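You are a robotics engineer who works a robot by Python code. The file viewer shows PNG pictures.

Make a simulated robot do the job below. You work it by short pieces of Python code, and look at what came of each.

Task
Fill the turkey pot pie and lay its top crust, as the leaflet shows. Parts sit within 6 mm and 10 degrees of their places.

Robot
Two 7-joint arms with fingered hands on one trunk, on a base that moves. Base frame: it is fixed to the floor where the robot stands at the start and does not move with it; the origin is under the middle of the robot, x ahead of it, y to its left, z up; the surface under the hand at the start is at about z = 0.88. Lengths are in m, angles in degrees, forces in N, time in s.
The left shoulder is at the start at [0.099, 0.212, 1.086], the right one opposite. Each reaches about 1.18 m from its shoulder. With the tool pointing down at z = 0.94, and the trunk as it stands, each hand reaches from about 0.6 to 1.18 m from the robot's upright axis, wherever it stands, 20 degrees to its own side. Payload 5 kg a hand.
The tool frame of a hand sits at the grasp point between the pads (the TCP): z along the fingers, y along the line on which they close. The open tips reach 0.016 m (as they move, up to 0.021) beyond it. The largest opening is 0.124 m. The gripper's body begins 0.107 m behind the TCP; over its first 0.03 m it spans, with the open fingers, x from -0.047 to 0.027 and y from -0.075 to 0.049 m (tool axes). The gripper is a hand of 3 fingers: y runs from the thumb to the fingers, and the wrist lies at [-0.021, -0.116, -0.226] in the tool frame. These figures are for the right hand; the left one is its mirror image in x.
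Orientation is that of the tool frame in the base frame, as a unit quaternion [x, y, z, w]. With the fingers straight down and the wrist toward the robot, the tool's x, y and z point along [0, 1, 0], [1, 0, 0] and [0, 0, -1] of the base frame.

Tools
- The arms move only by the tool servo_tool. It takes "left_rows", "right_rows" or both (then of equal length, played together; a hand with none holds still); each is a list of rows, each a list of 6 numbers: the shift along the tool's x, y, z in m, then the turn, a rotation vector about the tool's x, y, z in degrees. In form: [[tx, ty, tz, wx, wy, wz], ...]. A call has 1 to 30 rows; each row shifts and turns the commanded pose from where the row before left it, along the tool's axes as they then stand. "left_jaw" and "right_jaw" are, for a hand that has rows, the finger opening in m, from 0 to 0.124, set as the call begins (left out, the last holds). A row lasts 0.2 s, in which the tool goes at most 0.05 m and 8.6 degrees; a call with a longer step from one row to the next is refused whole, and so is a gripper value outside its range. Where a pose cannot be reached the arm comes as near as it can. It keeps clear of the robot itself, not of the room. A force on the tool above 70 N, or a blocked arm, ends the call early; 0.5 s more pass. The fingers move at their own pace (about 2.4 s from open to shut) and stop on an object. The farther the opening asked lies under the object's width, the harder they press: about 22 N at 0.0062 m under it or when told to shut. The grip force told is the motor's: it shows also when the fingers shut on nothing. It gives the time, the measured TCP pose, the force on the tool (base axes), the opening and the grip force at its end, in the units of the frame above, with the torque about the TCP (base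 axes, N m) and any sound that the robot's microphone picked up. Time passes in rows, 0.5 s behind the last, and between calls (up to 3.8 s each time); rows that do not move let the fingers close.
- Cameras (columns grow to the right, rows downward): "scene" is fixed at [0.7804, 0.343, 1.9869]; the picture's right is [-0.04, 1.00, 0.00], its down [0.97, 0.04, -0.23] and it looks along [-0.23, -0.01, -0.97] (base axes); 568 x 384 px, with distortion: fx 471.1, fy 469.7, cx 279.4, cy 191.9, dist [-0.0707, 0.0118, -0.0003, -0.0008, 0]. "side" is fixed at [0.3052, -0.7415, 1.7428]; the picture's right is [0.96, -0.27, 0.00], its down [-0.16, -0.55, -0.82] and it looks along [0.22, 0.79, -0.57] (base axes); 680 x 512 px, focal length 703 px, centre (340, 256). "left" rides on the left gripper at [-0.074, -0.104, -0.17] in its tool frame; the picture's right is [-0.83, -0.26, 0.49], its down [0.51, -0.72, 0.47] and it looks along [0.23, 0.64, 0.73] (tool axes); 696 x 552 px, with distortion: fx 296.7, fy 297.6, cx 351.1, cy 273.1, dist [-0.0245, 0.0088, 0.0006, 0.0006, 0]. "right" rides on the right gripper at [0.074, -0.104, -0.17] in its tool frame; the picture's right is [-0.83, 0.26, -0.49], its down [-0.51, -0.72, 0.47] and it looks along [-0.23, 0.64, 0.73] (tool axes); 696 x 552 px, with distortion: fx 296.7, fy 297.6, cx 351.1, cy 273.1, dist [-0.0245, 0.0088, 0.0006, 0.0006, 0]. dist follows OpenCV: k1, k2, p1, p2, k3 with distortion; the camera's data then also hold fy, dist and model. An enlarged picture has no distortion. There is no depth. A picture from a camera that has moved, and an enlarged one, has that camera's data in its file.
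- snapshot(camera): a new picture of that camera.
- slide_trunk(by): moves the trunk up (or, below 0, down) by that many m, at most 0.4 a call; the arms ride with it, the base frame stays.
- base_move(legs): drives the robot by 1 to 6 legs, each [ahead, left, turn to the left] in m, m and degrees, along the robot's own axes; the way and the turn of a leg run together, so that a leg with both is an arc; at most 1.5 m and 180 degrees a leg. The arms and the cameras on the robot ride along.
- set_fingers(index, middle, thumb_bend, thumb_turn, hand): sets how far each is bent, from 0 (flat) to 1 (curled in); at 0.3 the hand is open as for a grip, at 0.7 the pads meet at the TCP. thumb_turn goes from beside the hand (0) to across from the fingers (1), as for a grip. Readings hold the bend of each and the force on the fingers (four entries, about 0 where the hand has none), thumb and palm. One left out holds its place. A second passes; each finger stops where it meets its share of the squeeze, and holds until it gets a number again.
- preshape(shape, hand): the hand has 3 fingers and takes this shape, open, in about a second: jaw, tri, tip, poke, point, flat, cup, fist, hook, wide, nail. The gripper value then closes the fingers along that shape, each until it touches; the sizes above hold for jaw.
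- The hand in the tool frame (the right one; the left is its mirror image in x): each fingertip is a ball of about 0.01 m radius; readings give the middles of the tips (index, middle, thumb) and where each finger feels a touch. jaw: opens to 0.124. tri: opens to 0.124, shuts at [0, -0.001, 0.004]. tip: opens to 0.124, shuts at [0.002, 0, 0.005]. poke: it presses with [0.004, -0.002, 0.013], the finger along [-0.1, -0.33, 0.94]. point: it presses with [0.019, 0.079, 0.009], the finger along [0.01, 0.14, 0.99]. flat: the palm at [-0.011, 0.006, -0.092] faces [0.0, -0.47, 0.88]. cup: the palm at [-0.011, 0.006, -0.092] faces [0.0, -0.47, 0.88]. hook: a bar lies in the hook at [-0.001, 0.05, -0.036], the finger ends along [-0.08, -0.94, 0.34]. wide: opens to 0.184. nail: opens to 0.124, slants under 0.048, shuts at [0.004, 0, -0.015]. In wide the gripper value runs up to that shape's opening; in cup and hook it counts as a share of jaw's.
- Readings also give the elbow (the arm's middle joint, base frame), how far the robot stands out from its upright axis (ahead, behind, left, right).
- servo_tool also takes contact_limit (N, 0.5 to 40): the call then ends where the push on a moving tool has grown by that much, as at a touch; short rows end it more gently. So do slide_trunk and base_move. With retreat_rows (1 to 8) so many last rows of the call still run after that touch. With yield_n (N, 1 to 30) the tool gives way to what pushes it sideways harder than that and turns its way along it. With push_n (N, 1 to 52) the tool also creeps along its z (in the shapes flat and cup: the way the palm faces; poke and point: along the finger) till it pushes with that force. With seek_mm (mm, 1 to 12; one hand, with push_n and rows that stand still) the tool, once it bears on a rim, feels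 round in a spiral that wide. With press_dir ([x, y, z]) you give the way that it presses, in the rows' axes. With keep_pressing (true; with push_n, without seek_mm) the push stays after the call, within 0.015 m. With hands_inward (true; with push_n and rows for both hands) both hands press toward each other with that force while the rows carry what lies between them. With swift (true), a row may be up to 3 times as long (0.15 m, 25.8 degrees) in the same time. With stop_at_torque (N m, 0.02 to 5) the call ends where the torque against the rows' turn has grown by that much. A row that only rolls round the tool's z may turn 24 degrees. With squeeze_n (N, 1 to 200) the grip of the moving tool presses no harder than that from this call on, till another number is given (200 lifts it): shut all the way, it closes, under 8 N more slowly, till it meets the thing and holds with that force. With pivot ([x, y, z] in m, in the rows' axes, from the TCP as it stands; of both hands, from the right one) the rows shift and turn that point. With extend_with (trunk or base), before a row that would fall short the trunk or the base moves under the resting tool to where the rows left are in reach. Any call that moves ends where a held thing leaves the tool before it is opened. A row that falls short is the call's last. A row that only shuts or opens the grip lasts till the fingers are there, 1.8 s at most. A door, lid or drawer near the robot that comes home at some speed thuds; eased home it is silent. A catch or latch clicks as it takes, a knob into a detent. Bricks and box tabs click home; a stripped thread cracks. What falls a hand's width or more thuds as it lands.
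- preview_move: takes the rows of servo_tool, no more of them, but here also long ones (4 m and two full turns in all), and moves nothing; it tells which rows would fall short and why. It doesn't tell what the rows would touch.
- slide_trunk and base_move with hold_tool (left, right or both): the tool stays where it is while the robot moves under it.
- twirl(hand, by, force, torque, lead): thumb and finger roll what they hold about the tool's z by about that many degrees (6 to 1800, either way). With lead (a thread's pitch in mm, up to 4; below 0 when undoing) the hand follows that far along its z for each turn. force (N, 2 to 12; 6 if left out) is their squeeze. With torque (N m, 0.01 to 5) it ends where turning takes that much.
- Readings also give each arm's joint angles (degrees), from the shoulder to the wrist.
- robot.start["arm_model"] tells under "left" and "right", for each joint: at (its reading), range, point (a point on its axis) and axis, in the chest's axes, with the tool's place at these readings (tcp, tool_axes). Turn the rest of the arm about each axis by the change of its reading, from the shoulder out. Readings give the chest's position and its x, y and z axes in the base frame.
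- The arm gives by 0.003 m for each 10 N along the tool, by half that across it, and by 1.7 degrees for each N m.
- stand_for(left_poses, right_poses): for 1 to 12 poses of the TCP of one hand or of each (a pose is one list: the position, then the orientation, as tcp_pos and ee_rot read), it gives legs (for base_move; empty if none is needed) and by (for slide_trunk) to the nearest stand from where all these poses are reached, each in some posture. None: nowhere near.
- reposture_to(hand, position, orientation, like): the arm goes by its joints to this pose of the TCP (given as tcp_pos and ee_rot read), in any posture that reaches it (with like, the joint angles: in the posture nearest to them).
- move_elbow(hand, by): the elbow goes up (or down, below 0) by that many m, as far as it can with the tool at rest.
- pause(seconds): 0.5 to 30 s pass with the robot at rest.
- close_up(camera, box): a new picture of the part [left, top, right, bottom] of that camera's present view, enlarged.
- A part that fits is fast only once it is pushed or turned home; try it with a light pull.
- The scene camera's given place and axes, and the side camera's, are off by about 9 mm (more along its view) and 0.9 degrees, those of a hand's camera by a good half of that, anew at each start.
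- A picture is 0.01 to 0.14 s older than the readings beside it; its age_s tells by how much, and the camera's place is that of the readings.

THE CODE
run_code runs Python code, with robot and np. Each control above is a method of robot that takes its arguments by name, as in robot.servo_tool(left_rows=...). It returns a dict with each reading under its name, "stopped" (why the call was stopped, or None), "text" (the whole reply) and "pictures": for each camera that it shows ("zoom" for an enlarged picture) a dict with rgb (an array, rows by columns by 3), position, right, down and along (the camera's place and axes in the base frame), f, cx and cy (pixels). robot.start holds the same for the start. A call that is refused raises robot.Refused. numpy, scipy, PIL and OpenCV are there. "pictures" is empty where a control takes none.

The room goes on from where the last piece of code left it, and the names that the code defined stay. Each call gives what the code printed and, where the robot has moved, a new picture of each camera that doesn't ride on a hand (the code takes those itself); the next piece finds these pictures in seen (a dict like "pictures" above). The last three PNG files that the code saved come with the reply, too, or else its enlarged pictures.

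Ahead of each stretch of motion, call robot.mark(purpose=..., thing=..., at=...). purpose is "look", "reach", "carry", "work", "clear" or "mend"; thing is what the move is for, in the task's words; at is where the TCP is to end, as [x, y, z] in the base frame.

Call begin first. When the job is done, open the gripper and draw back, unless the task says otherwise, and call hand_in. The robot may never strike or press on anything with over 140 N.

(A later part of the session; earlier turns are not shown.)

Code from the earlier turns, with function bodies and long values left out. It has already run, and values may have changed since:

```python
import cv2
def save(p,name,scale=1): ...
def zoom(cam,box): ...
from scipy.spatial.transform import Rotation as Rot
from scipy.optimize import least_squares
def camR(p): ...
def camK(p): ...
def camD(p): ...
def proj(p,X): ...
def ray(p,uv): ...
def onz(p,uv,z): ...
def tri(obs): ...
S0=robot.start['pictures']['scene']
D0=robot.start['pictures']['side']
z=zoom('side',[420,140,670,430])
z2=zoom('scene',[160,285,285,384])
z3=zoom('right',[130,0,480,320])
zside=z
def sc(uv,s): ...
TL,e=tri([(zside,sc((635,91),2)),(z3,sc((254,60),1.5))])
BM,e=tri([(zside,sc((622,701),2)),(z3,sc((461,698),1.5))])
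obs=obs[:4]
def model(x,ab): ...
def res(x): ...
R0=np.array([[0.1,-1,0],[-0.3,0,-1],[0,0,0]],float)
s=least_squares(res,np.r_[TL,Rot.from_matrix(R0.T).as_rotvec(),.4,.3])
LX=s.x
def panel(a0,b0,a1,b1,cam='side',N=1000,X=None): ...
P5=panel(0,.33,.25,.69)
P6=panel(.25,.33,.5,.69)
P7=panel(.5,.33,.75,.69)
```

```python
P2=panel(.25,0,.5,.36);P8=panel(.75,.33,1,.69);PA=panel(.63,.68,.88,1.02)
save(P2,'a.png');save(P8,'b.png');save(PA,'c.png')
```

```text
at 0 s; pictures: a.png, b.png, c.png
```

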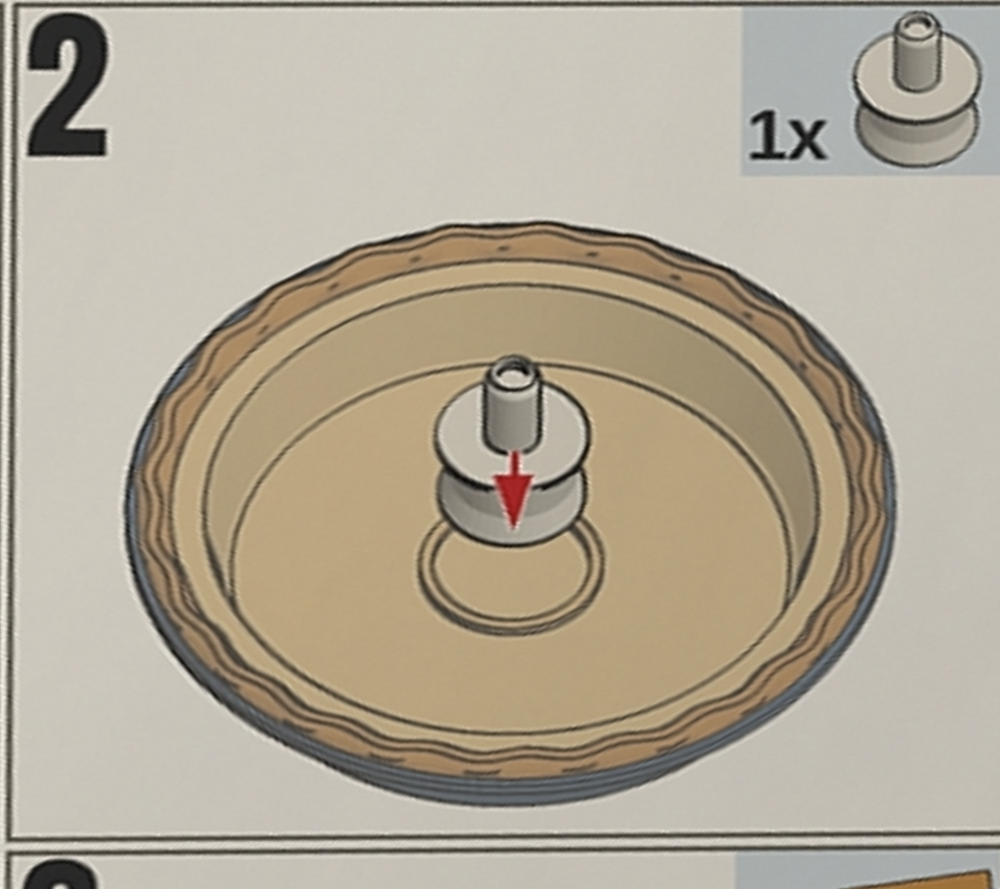

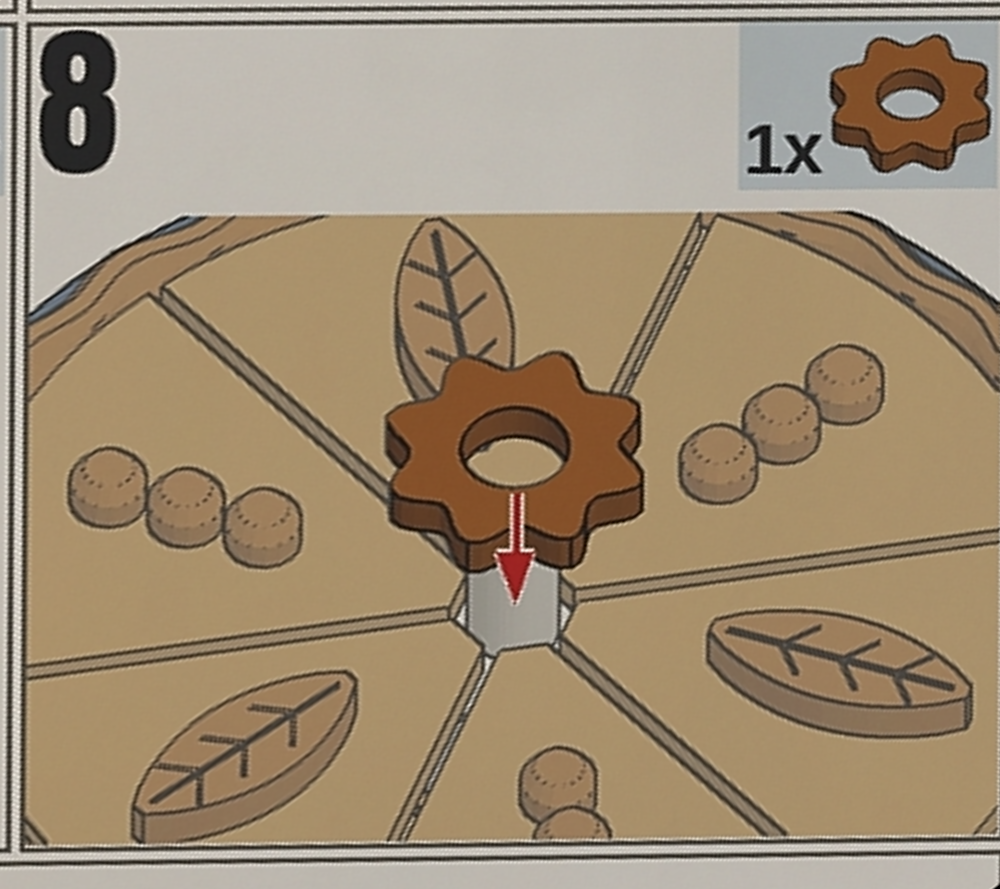

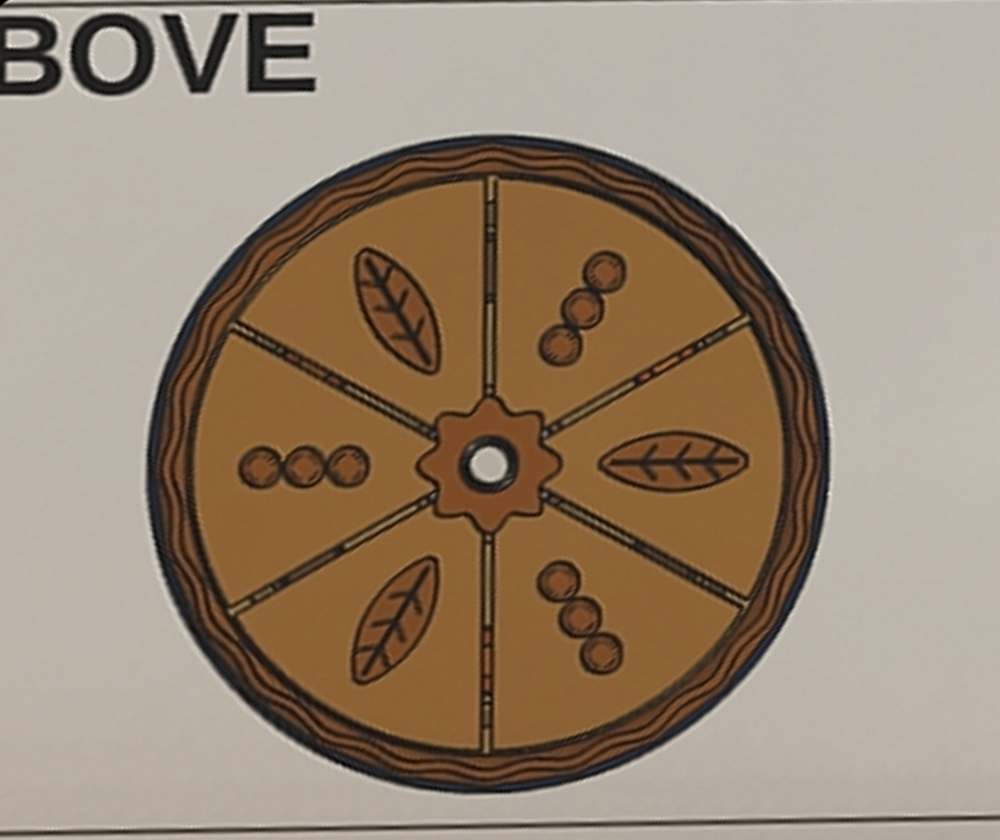

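```python
Z={}
Z['s_dish']=zoom('scene',[80,175,255,300]);save(Z['s_dish'],'a.png',2)
Z['s_t1']=zoom('scene',[235,140,385,240]);save(Z['s_t1'],'b.png',2)
Z['s_t2']=zoom('scene',[370,130,530,245]);save(Z['s_t2'],'c.png',2)
```

```text
at 0 s; pictures: a.png, b.png, c.png
```

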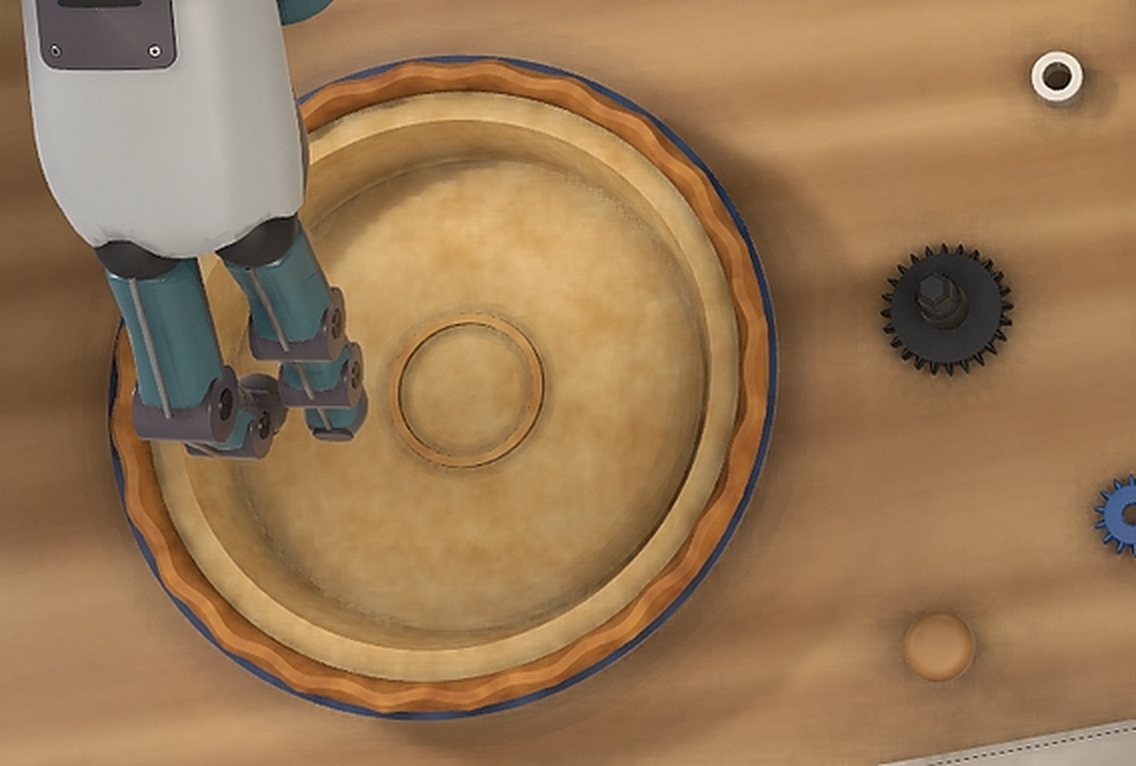

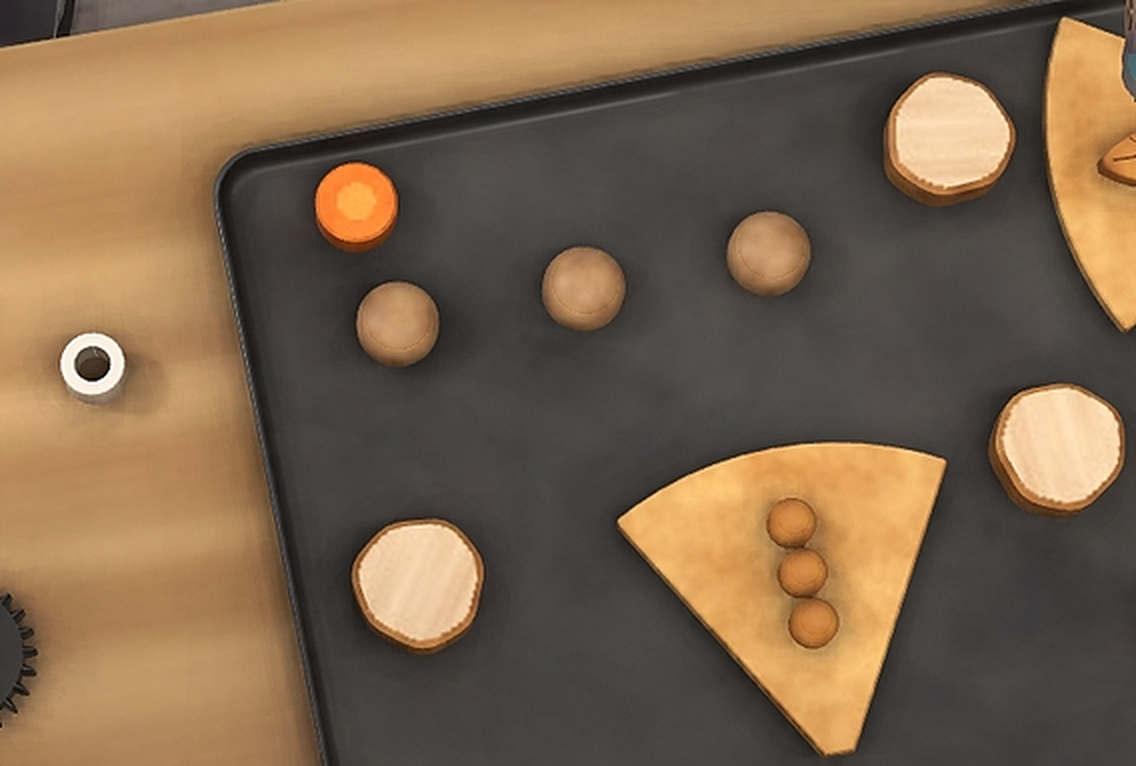

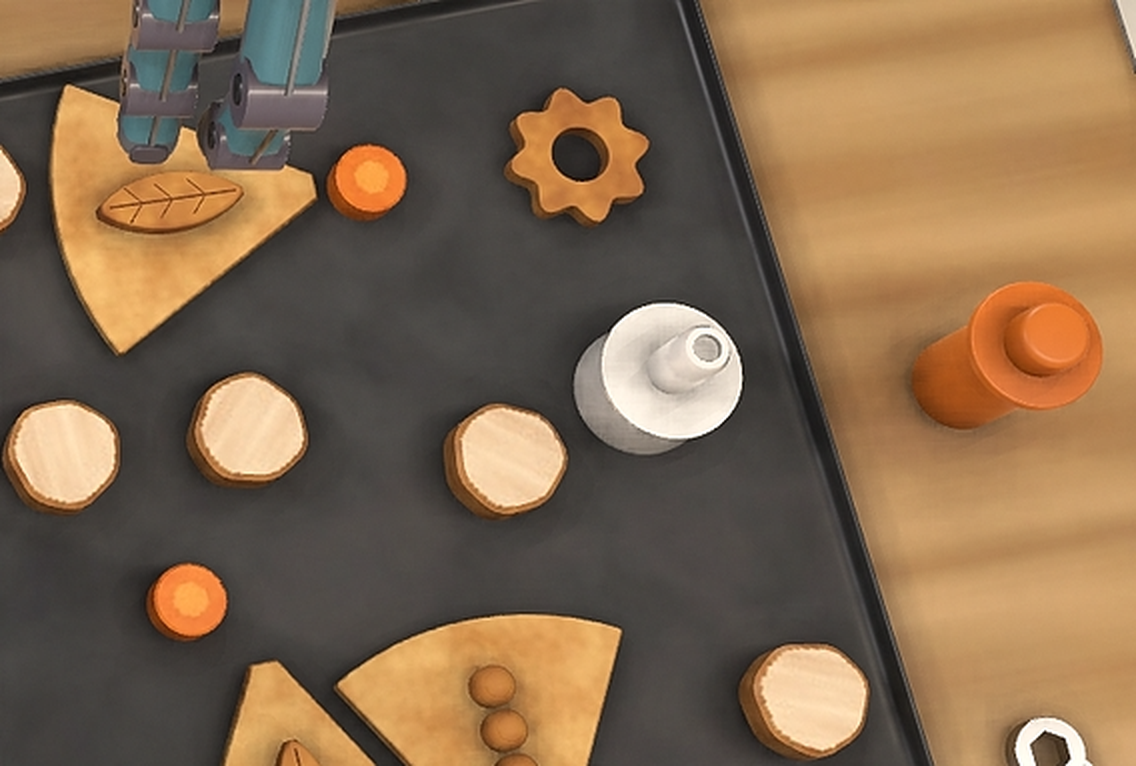

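```python
Z['d_t1']=zoom('side',[180,155,305,250]);save(Z['d_t1'],'a.png',1.7)
Z['d_t2']=zoom('side',[205,230,345,335]);save(Z['d_t2'],'b.png',1.7)
Z['s_t3']=zoom('scene',[280,190,470,310]);save(Z['s_t3'],'c.png',2)
```

```text
at 0 s; pictures: a.png, b.png, c.png
```

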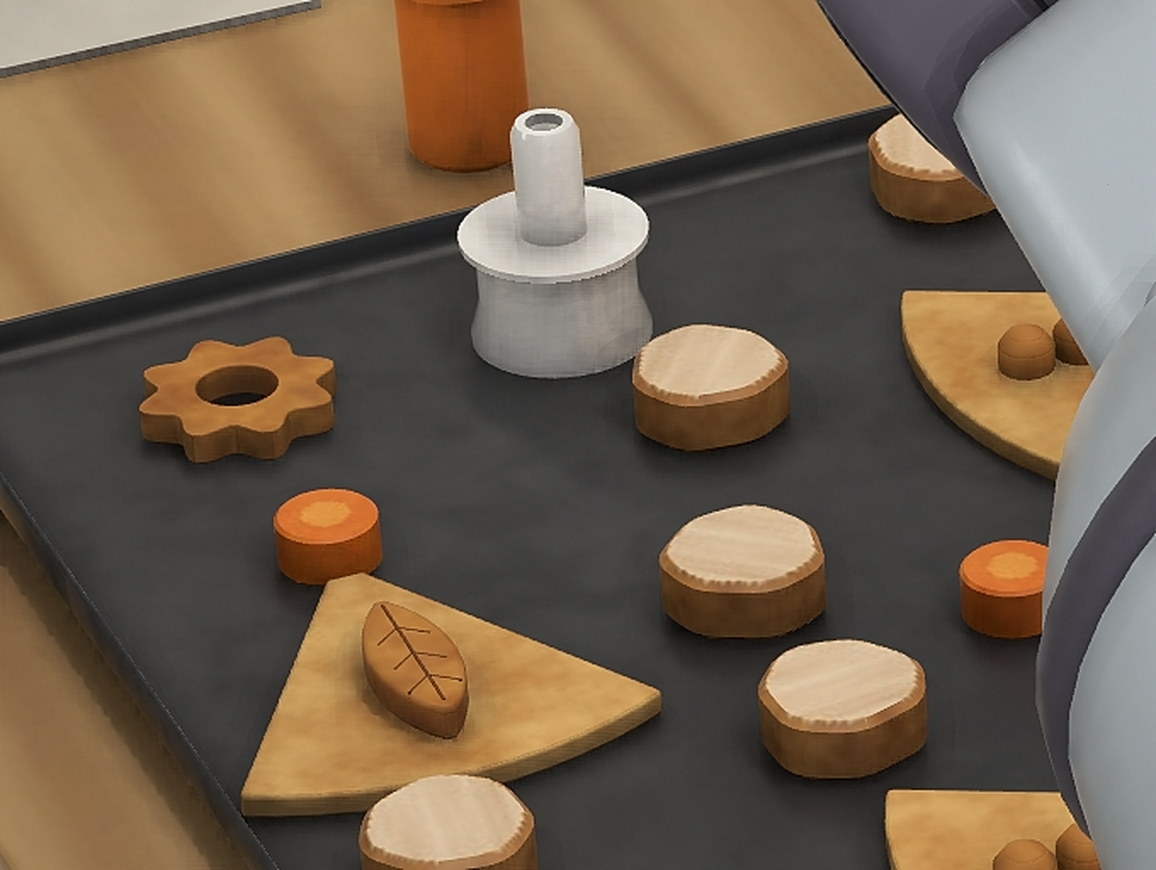

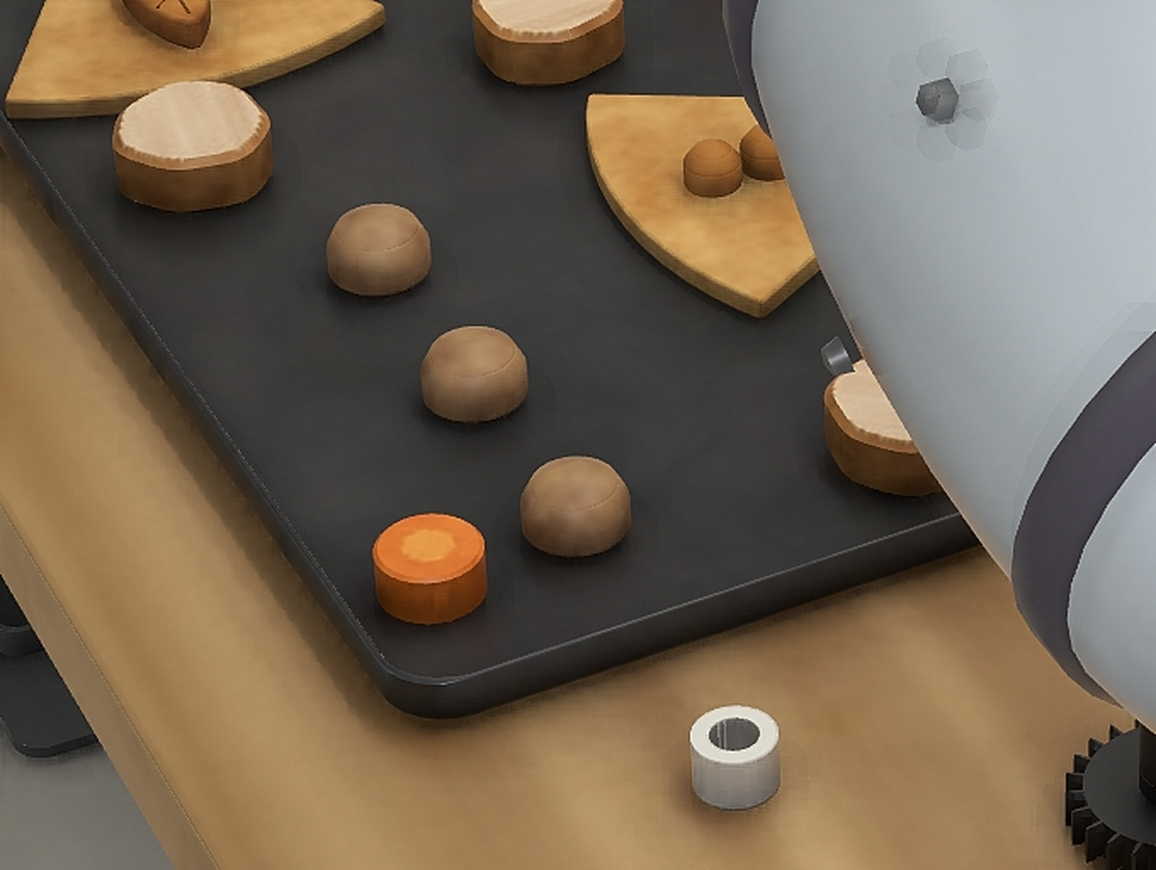

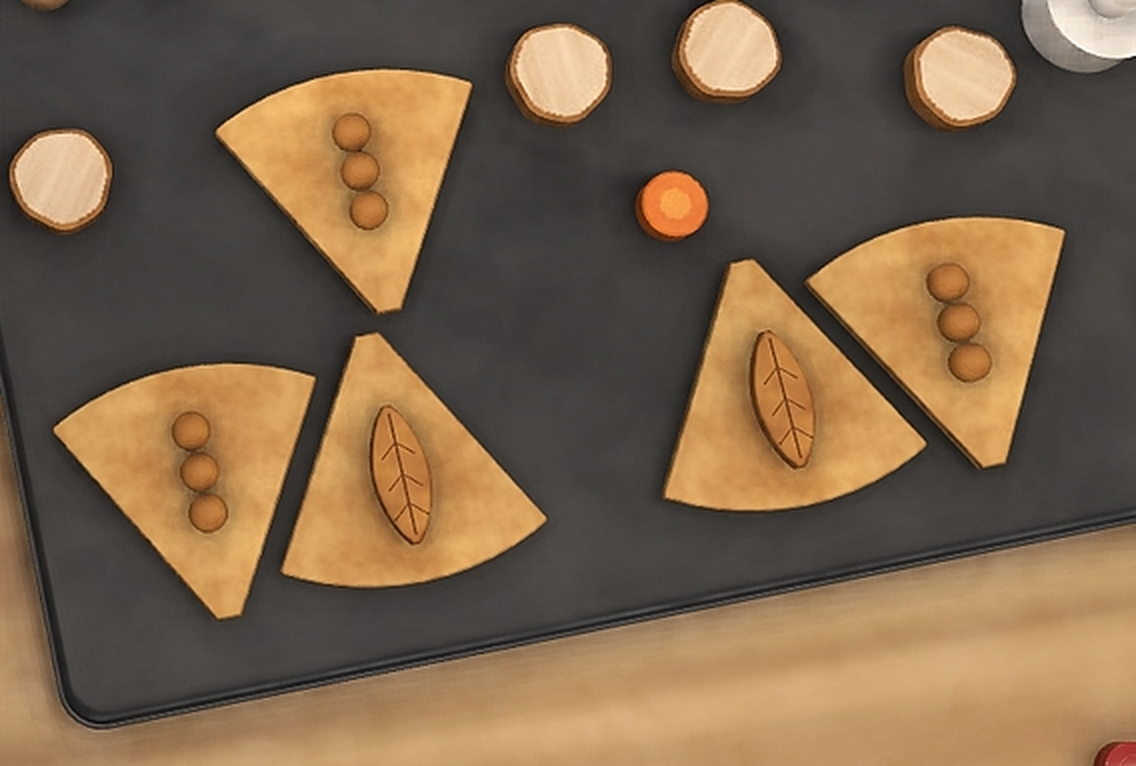

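```python
Z['l_1']=zoom('left',[380,150,630,350]);save(Z['l_1'],'a.png',1.6)
Z['l_2']=zoom('left',[250,270,500,480]);save(Z['l_2'],'b.png',1.6)
Z['r_1']=zoom('right',[0,180,380,500]);save(Z['r_1'],'c.png',1.6)
```

```text
at 0 s; pictures: a.png, b.png, c.png
```

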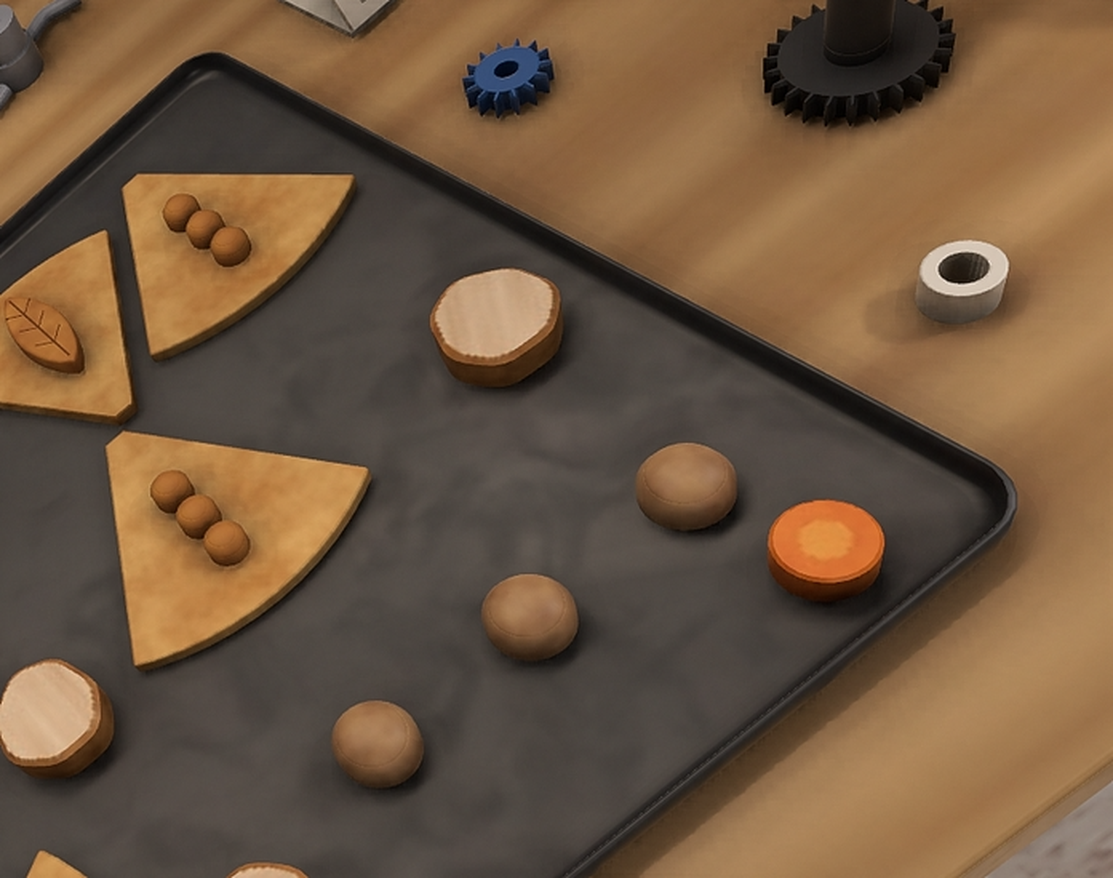

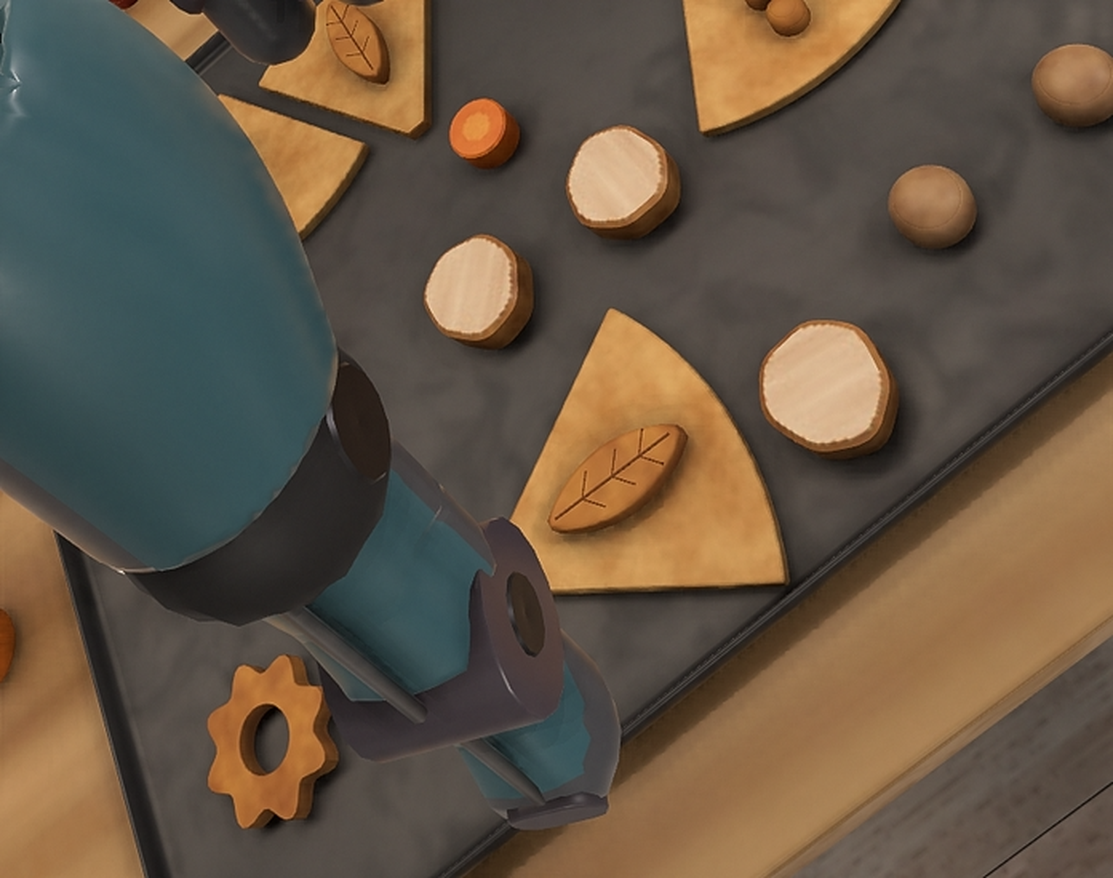

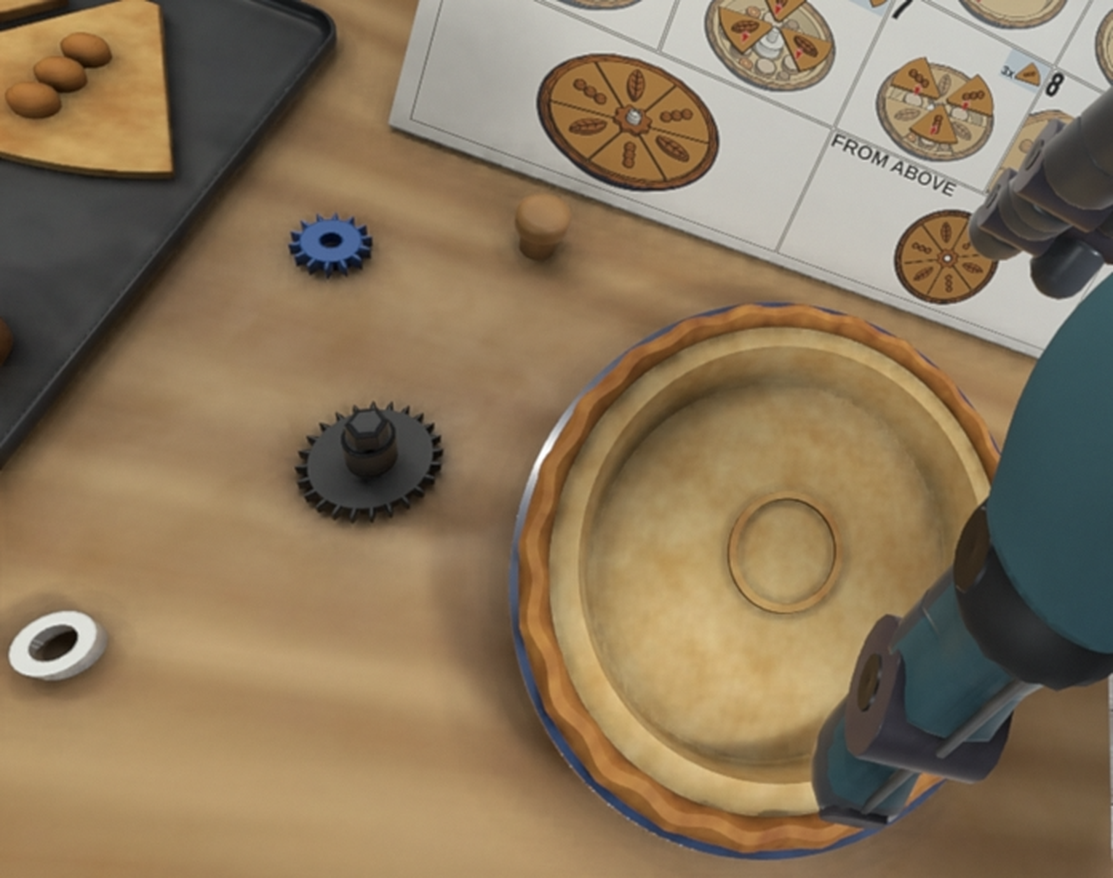

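```python
OBS=[]  # (cam, pic, name, uv, sigma in px of pic)
def add(cam,pic,s,d,sig=1.0):
    for n,uv in d.items(): OBS.append((cam,pic,n,sc(uv,s),sig))
add('scene',Z['s_t1'],2,dict(C1=(356,202),T1=(419,583),T2=(951,132),T3=(1061,443),nut=(92,364),B1a=(617,521),B1b=(946,460),B1c=(823,755),B1d=(855,751),M1=(398,319),M2=(584,284),M3=(769,248)))
add('scene',Z['s_t2'],2,dict(C2=(369,178),C3=(190,599),T4=(251,425),T5=(512,456),T6=(811,696),ring=(580,154),fun=(706,347),L3a=(66,84),L3b=(121,353),L3c=(313,176),L3d=(317,196)))
add('scene',Z['s_t3'],2,dict(B2a=(53,430),B2b=(316,377),B2c=(218,618),B2d=(241,616),L1a=(282,572),L1b=(547,518),L1c=(356,336),L1d=(379,333),L2a=(666,496),L2b=(928,442),L2c=(729,263),L2d=(752,259),B3a=(808,281),B3b=(1065,230),B3c=(983,466),B3d=(1005,463)))
add('scene',Z['s_dish'],2,dict(dish=(467,389),nut=(1057,76),hex=(933,289)))
add('side',Z['d_t1'],1.7,dict(ring=(237,385),fun=(544,121),C2=(327,513),T5=(710,360),T4=(742,543),T3=(843,679),L3a=(243,800),L3b=(661,691),L3c=(328,580),L3d=(363,573),B3b=(902,292),C3=(1014,566)))
add('side',Z['d_t2'],1.7,dict(C1=(429,545),nut=(735,734),T2=(192,120),B1b=(588,95),B1a=(761,305)))
add('left',Z['l_1'],1.6,dict(C1=(826,539),nut=(964,268),T1=(496,313),B1a=(371,468),B1b=(134,664),B1c=(123,431),B1d=(106,445),B2a=(355,175),B2b=(150,354),B2c=(137,173),B2d=(122,186),L1a=(106,230),L1c=(132,403),L1d=(116,417),blue=(507,68)))
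add('left',Z['l_2'],1.6,dict(C3=(477,130),T3=(617,175),T4=(471,286),T2=(823,384),ring=(264,739),L3a=(785,583),L3b=(609,308),L2c=(424,120),L2d=(409,132),L2b=(259,85),B3a=(365,143)))
add('right',Z['r_1'],1.6,dict(dish=(785,552),nut=(53,645),blue=(331,240),B2a=(174,173),hex=(368,421)))
add('side',zside,2,dict(fTL=(635,91),fBM=(622,701),fMM=(699,568)),1.5)
add('right',z3,1.5,dict(fTL=(254,60),fBM=(461,698),fMM=(512,583),fBL=(118,576)),1.5)
Z['s_b']=zoom('scene',[160,245,300,384]);save(Z['s_b'],'a.png',2)
Z['l_3']=zoom('left',[420,0,696,200]);save(Z['l_3'],'b.png',1.6)
Z['d_3']=zoom('side',[315,300,455,445]);save(Z['d_3'],'c.png',1.6)
```

```text
at 0 s; pictures: a.png, b.png, c.png
```

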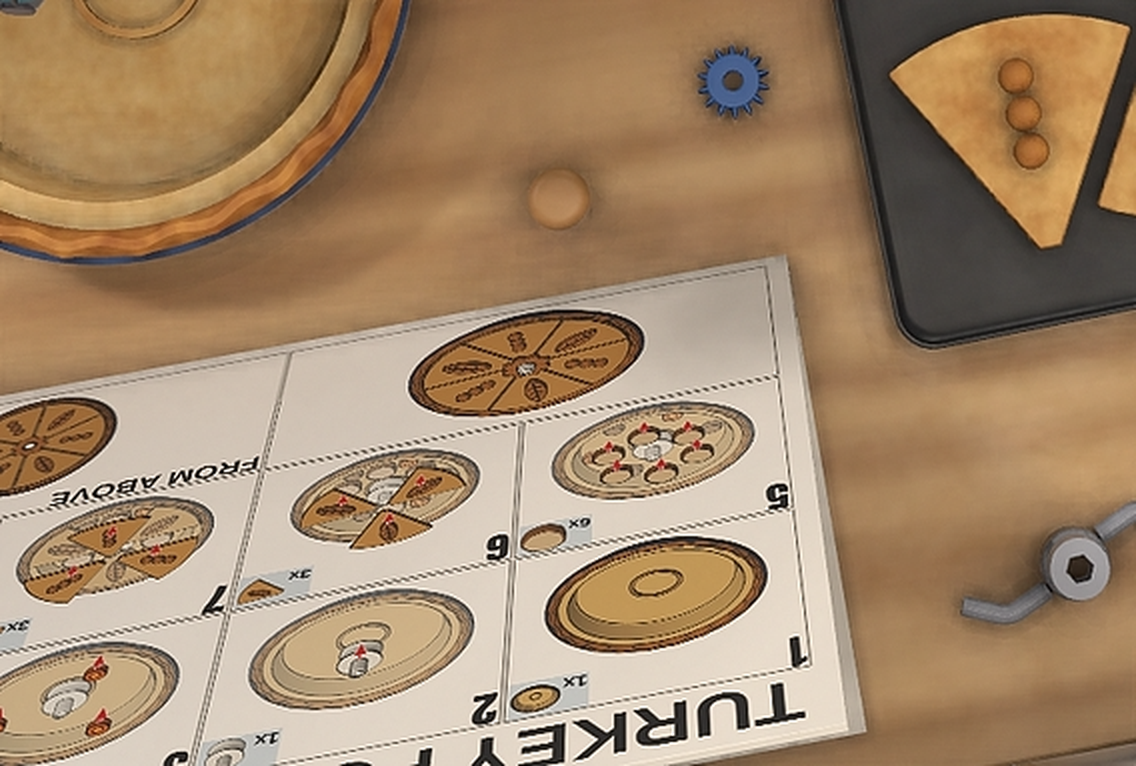

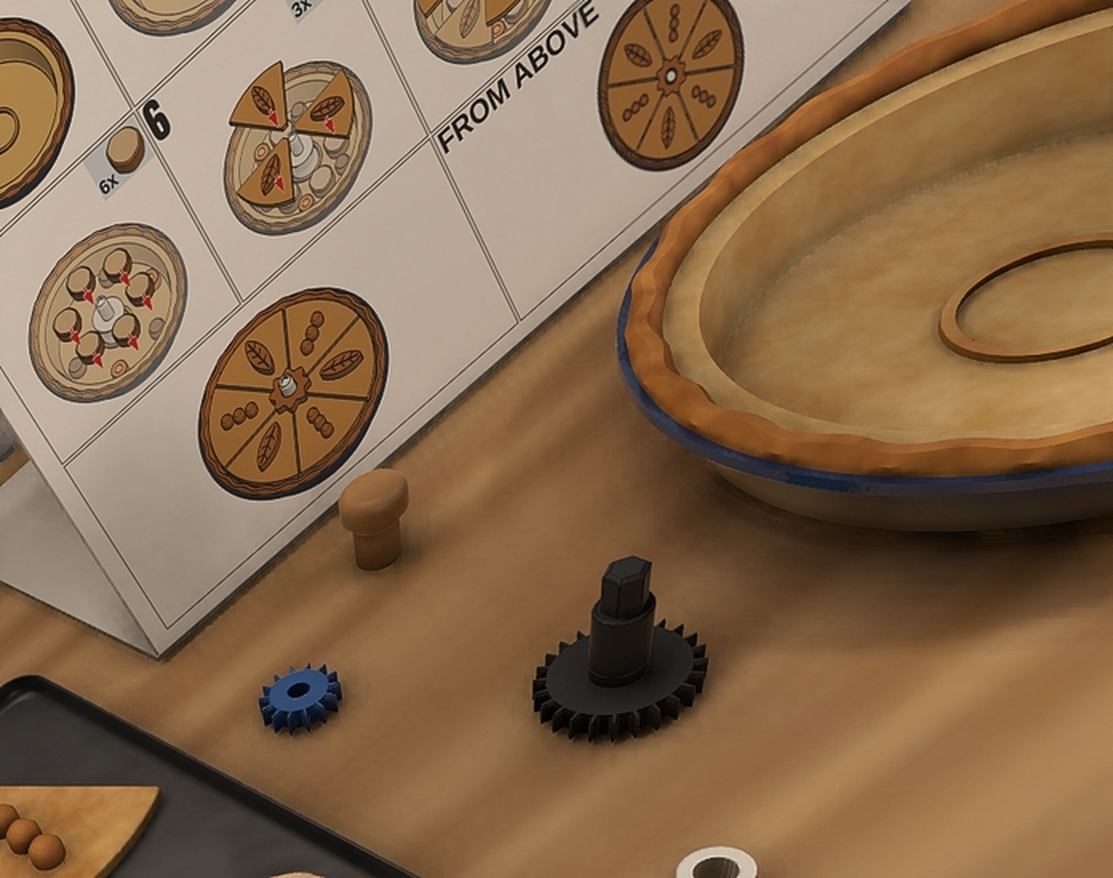

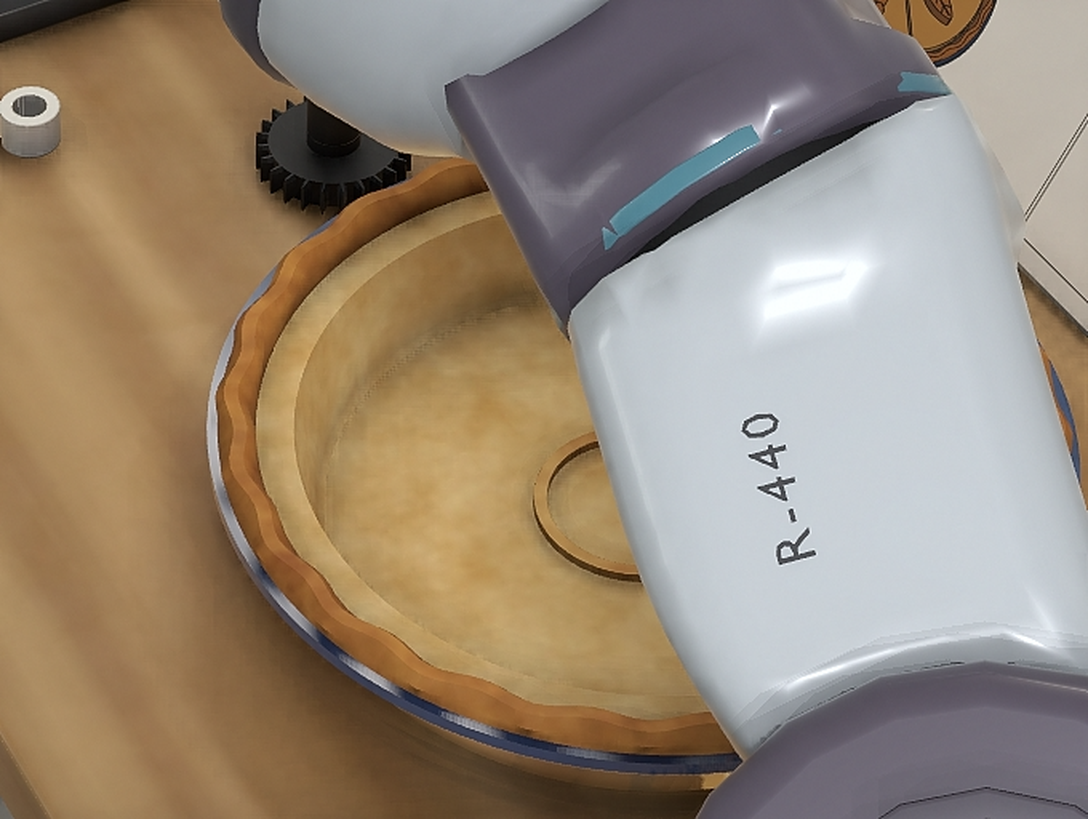

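```python
add('scene',Z['s_b'],2,dict(blue=(733,80),fBL=(767,266),fBM=(290,353),fMM=(263,469),fTL=(811,666),fA=(30,446),prop=(1080,569)))
add('left',Z['l_3'],1.6,dict(hex=(628,569),fBL=(163,631),fBM=(520,320),fMM=(433,135),fA=(671,75)))
add('right',Z['r_1'],1.6,dict(fA=(947,258),fBL=(411,117)))
add('right',z3,1.5,dict(prop=(34,317)))
add('side',zside,2,dict(fA=(781,772)))
CAMS=['scene','side','left','right']
CORR={c:np.zeros(6) for c in CAMS}
def fix(cam,p,c=None):
    c=CORR[cam] if c is None else c
    R=camR(p); U,_,Vt=np.linalg.svd(R);R=U@Vt
    q=dict(p);q['position']=np.array(p['position'])+R.T@c[:3]
    R2=Rot.from_rotvec(c[3:]).as_matrix()@R
    q['right'],q['down'],q['along']=R2;return q
def group(n):
    if n[0] in 'BL' and len(n)==3: return 'W'
    if n[0] in 'CT' and len(n)==2: return n[0]
    return None
PRI=[] # extra priors: functions of (pts dict, heights dict)
PTS={}
def BA(verbose=True):
    global PTS,HG,COV
    names=sorted({o[2] for o in OBS})
    cnt={n:len({(o[0],tuple(np.round(o[1]['position'],3))) for o in OBS if o[2]==n}) for n in names}
    names=[n for n in names if cnt[n]>1 or group(n)]
    ob=[o for o in OBS if o[2] in names]
    X0=[]
    for n in names:
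        oo=[(fix(o[0],o[1]),o[3]) for o in ob if o[2]==n]
        X0.append(PTS[n] if n in PTS else (tri(oo)[0] if cnt[n]>1 else onz(oo[0][0],oo[0][1],0.895)[0]))
    G=['W','C','T'];idx={n:i for i,n in enumerate(names)}
    pics={}
    for o in ob: pics.setdefault(id(o[1]),[]).append(o)
    def res(x):
        C={c:x[6*i:6*i+6] for i,c in enumerate(CAMS)};h=dict(zip(G,x[24:27]));X=x[27:].reshape(-1,3)
        r=[]
        for oo in pics.values():
            q=fix(oo[0][0],oo[0][1],C[oo[0][0]])
            r.append(((proj(q,X[[idx[o[2]] for o in oo]])-np.array([o[3] for o in oo]))/np.array([o[4] for o in oo])[:,None]).ravel())
        for c in CAMS:
            k=1 if c in('scene','side') else .55
            r.append(C[c]/(k*np.array([.005,.005,.008,.009,.009,.009])))
        r.append(np.array([(X[idx[n],2]-h[group(n)])/0.0003 for n in names if group(n)]))
        P=dict(zip(names,X))
        for f in PRI: r.append(np.atleast_1d(f(P,h,C)))
        return np.concatenate(r)
    x0=np.r_[np.concatenate([CORR[c] for c in CAMS]),.89,.895,.897,np.array(X0).ravel()]
    s=least_squares(res,x0,x_scale=0.001,loss='soft_l1',f_scale=2.0)
    for i,c in enumerate(CAMS): CORR[c]=s.x[6*i:6*i+6].copy()
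    HG=dict(zip(G,s.x[24:27]));PTS=dict(zip(names,s.x[27:].reshape(-1,3)))
    COV=np.linalg.pinv(s.jac.T@s.jac);sd=np.sqrt(np.diag(COV))
    if verbose:
        for i,c in enumerate(CAMS): print(c,np.round(CORR[c][:3]*1000,1),np.round(np.degrees(CORR[c][3:]),2),'sd',np.round(sd[6*i:6*i+3]*1000,1))
        print(HG,sd[24:27],'cost',s.cost,len(s.fun))
        for o in ob:
            e=proj(fix(o[0],o[1]),PTS[o[2]])[0]-o[3]
            if np.abs(e).max()>1.5*o[4]: print('  out',o[0],o[2],np.round(e,1))
    return sd
sd=BA()
for n,v in PTS.items(): print(n,np.round(v,4))
```

```text
scene [-0.  -4.9  8.5] [-0.37  0.3  -0.27] sd [3.4 4.1 4.4]
side [2.9 0.4 1. ] [0.03 0.01 0.13] sd [3.9 3.3 6.1]
left [ 0.4  3.  -2.4] [ 0.22 -0.5  -0.34] sd [2.3 2.7 2.9]
right [ 2.2 -3.3  3.1] [-0.44 -0.13 -0.18] sd [2.3 2.4 2.8]
{'W': np.float64(0.8886750401959888), 'C': np.float64(0.8966024631360582), 'T': np.float64(0.8994589275039071)} [0.00379127 0.00374328 0.00375694] cost 34.43332898704341 277
  out left C3 [-0.1 -2.1]
  out side fBM [-3.1  3.4]
B1a [0.5458 0.4159 0.8886]
B1b [0.5232 0.5195 0.8888]
B1c [0.6176 0.4814 0.8887]
B1d [0.6161 0.4906 0.8887]
B2a [0.6678 0.3541 0.8886]
B2b [0.644  0.4574 0.8887]
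B2c [0.7383 0.4203 0.8887]
B2d [0.737  0.4288 0.8887]
B3a [0.5992 0.6516 0.8887]
B3b [0.575  0.7545 0.8886]
B3c [0.6699 0.7174 0.8887]
B3d [0.6684 0.726  0.8887]
C1 [0.4469 0.3315 0.8967]
C2 [0.4105 0.6683 0.8967]
C3 [0.571  0.5981 0.8964]
L1a [0.7195 0.4448 0.8887]
L1b [0.6955 0.5474 0.8887]
L1c [0.6272 0.4733 0.8887]
L1d [0.6256 0.4818 0.8887]
L2a [0.6855 0.5937 0.8887]
L2b [0.6613 0.6961 0.8887]
L2c [0.5931 0.6214 0.8887]
L2d [0.5915 0.63   0.8887]
L3a [0.3749 0.5578 0.8885]
L3b [0.4786 0.5769 0.8887]
L3c [0.4075 0.6497 0.8887]
L3d [0.4162 0.6507 0.8887]
T1 [0.5689 0.3546 0.8993]
T2 [0.4188 0.5197 0.8995]
T3 [0.5191 0.5532 0.8995]
T4 [0.5073 0.6209 0.8996]
T5 [0.516  0.7142 0.8994]
T6 [0.5995 0.816  0.8995]
blue [0.6721 0.2877 0.8893]
dish [0.6328 0.028  0.8897]
fA [0.8308 0.0133 0.9233]
fBL [0.7504 0.3059 0.8895]
fBM [0.792  0.1077 0.8912]
fMM [0.8334 0.1169 0.9663]
fTL [0.8794 0.3323 1.1171]
fun [0.4853 0.768  0.9458]
hex [0.5953 0.211  0.934 ]
nut [0.5015 0.2501 0.8928]
prop [0.8641 0.4363 0.9132]
ring [0.3971 0.7482 0.8912]
at 0 s; pictures: none, as the robot has not moved
```

```python
def ortho(cam,p,c,half,z,N=900):
    q=fix(cam,p)
    # image: up = +x, right = -y
    u=(np.arange(N)+.5)/N*2*half-half
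    XX=c[0]-u[:,None]+0*u[None,:];YY=c[1]-u[None,:]+0*u[:,None]
    uv=proj(q,np.c_[XX.ravel(),YY.ravel(),np.full(N*N,z)]).astype(np.float32).reshape(N,N,2)
    return cv2.remap(p['rgb'],uv[...,0],uv[...,1],cv2.INTER_CUBIC)
def circ(c,r,z,n=120):
    a=np.linspace(0,2*np.pi,n);return np.c_[c[0]+r*np.cos(a),c[1]+r*np.sin(a),np.full(n,z)]
def draw(cam,p,curves,s=2,col=(0,255,0)):
    im=cv2.resize(p['rgb'],None,fx=s,fy=s,interpolation=cv2.INTER_CUBIC);q=fix(cam,p)
    for cv in curves:
        uv=(proj(q,cv)+.5)*s-.5
        for a in uv:
            if np.all(np.abs(a)<5000): cv2.circle(im,tuple(np.int32(np.round(a*16))),12,col,-1,cv2.LINE_AA,4)
    return im
def fitcirc(obs,z0=0.92,zfix=None):
    def res(x):
        z=x[2] if zfix is None else zfix
        return np.concatenate([np.linalg.norm(onz(fix(c,p),sc(uv,s),z)[:,:2]-x[:2],axis=1)-x[3] for c,p,s,uv in obs])*1000
    c,p,s,uv=obs[0];m=onz(fix(c,p),sc(uv,s),z0)
    r=least_squares(res,np.r_[m.mean(0),np.linalg.norm(m-m.mean(0),axis=1).mean()]);return np.round(r.x,4),np.round(r.fun,1)
print('ledge inner',fitcirc([('scene',Z['s_dish'],2,[(450,120),(708,375),(186,420),(440,650),(620,180),(630,568),(270,590)]),('right',Z['r_1'],1.6,[(581,570),(780,347),(780,784),(640,420),(640,720)]),('side',Z['d_3'],1.6,[(295,420),(490,217),(400,625),(360,290)]),('left',Z['l_3'],1.6,[(699,320),(900,130),(780,400)])]))
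print('ledge outer',fitcirc([('scene',Z['s_dish'],2,[(450,91),(739,375),(154,440),(440,682)]),('right',Z['r_1'],1.6,[(550,570),(780,328),(780,815)]),('side',Z['d_3'],1.6,[(257,420),(480,192)]),('left',Z['l_3'],1.6,[(664,325)])]))
print('outer',fitcirc([('scene',Z['s_dish'],2,[(455,55),(777,375),(108,410),(430,720)]),('right',Z['r_1'],1.6,[(510,580),(770,302),(750,858)]),('side',Z['d_3'],1.6,[(207,420)]),('left',Z['l_3'],1.6,[(617,335)])]))
print('ring inner',fitcirc([('scene',Z['s_dish'],2,[(467,323),(533,388),(400,390),(466,456)]),('right',Z['r_1'],1.6,[(736,552),(834,552),(785,499),(785,604)]),('side',Z['d_3'],1.6,[(547,495)]),('left',Z['l_3'],1.6,[(955,318)])],.89))
print('ring outer',fitcirc([('scene',Z['s_dish'],2,[(467,312),(545,388),(390,390),(466,467)])],.89,0.8897))
print('funnel disc',fitcirc([('scene',Z['s_t2'],2,[(602,370),(744,372),(668,303),(678,439)]),('side',Z['d_t1'],1.7,[(457,235),(649,225),(555,278),(600,188)])]))
print('funnel base',fitcirc([('scene',Z['s_t2'],2,[(574,385),(640,454),(595,433),(590,345)]),('side',Z['d_t1'],1.7,[(471,338),(560,378),(500,368),(620,368)])],.885))
print('funnel tip',fitcirc([('scene',Z['s_t2'],2,[(685,347),(728,347),(706,326),(706,368)]),('side',Z['d_t1'],1.7,[(515,122),(573,120),(544,108),(544,135)])],.945))
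q=fix('side',Z['d_t1'])
def width(q,a,b,s,X): return np.linalg.norm(sc(a,s)-sc(b,s))/q['f']*((X-q['position'])@q['along'])
print('stem',width(q,(514,180),(584,176),1.7,PTS['fun']),'waist',width(q,(478,290),(637,275),1.7,PTS['fun']-[0,0,.045]),'carrot',width(q,(274,522),(381,515),1.7,PTS['C2']))
def height(q,X,uv,s):
    zz=np.linspace(X[2]-.05,X[2]+.05,1001);return zz[np.argmin(np.abs(proj(q,np.c_[np.full(1001,X[0]),np.full(1001,X[1]),zz])[:,1]-sc(uv,s)[1]))]
print('carrot h', (583-542)/1.7/q['f']*((PTS['C2']-q['position'])@q['along'])/np.cos(np.arcsin(-ray(q,sc((327,513),1.7))[0,2])))
k=1/1.7/q['f']*((PTS['C2']-q['position'])@q['along'])/np.cos(np.arcsin(-ray(q,sc((327,513),1.7))[0,2]));print(k, 'wedge',k*(816-800),'ring',k*(462-435),'turkey',k*(638-584),'leaf',k*(739-712))
Z['s_all']=zoom('scene',[260,130,510,310])
save(ortho('scene',Z['s_all'],(0.56,0.57),.29,0.899,1160),'a.png')
```

```text
ledge inner (array([0.6324, 0.0282, 0.9178, 0.0992]), array([ 0.9, -1.1, -0.2,  1.8, -1.6,  2.2,  0.6, -0.9,  2.7, -0.1, -1.8,
       -1.3,  0.2,  3.4,  1.8,  1.6,  1.6, -5.7, -4.2]))
ledge outer (array([0.6334, 0.0283, 0.9212, 0.111 ]), array([ 0.8, -0.5, -0.7,  0.9, -0.3, -0.2, -0.3,  0.2,  0. , -0. ]))
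outer (array([0.6335, 0.0281, 0.9238, 0.1254]), array([ 0.1, -0. ,  0.2, -0. , -0.1, -0.2, -0.5,  0.4,  0.1]))
ring inner (array([0.6332, 0.0285, 0.8923, 0.0257]), array([ 0.1, -0.4,  0.3,  0.1,  0.2, -0.4, -0. , -0.1,  0. ,  0.2]))
ring outer (array([ 0.6328,  0.0278, -2.3885,  0.0301]), array([ 0.1, -0.1, -0.1,  0.1]))
funnel disc (array([0.4853, 0.7693, 0.9125, 0.0254]), array([ 0.1,  0. , -0.2, -0.1,  0. , -0.2,  0.2,  0.2]))
funnel base (array([0.4853, 0.7688, 0.8817, 0.0241]), array([-0.1, -0.3, -0.3,  0.2,  0.4, -0.3, -0.5,  1.1]))
funnel tip (array([0.4853, 0.7683, 0.9456, 0.0075]), array([-0. , -0.1, -0. ,  0.1,  0.1, -0.1,  0. , -0. ]))
stem 0.018339718154397777 waist 0.04241456029330628 carrot 0.026931550995833588
carrot h 0.011996683706615507
0.00029260204162476845 wedge 0.004681632665996295 ring 0.007900255123868749 turkey 0.015800510247737497 leaf 0.007900255123868749
at 0 s; pictures: a.png
```

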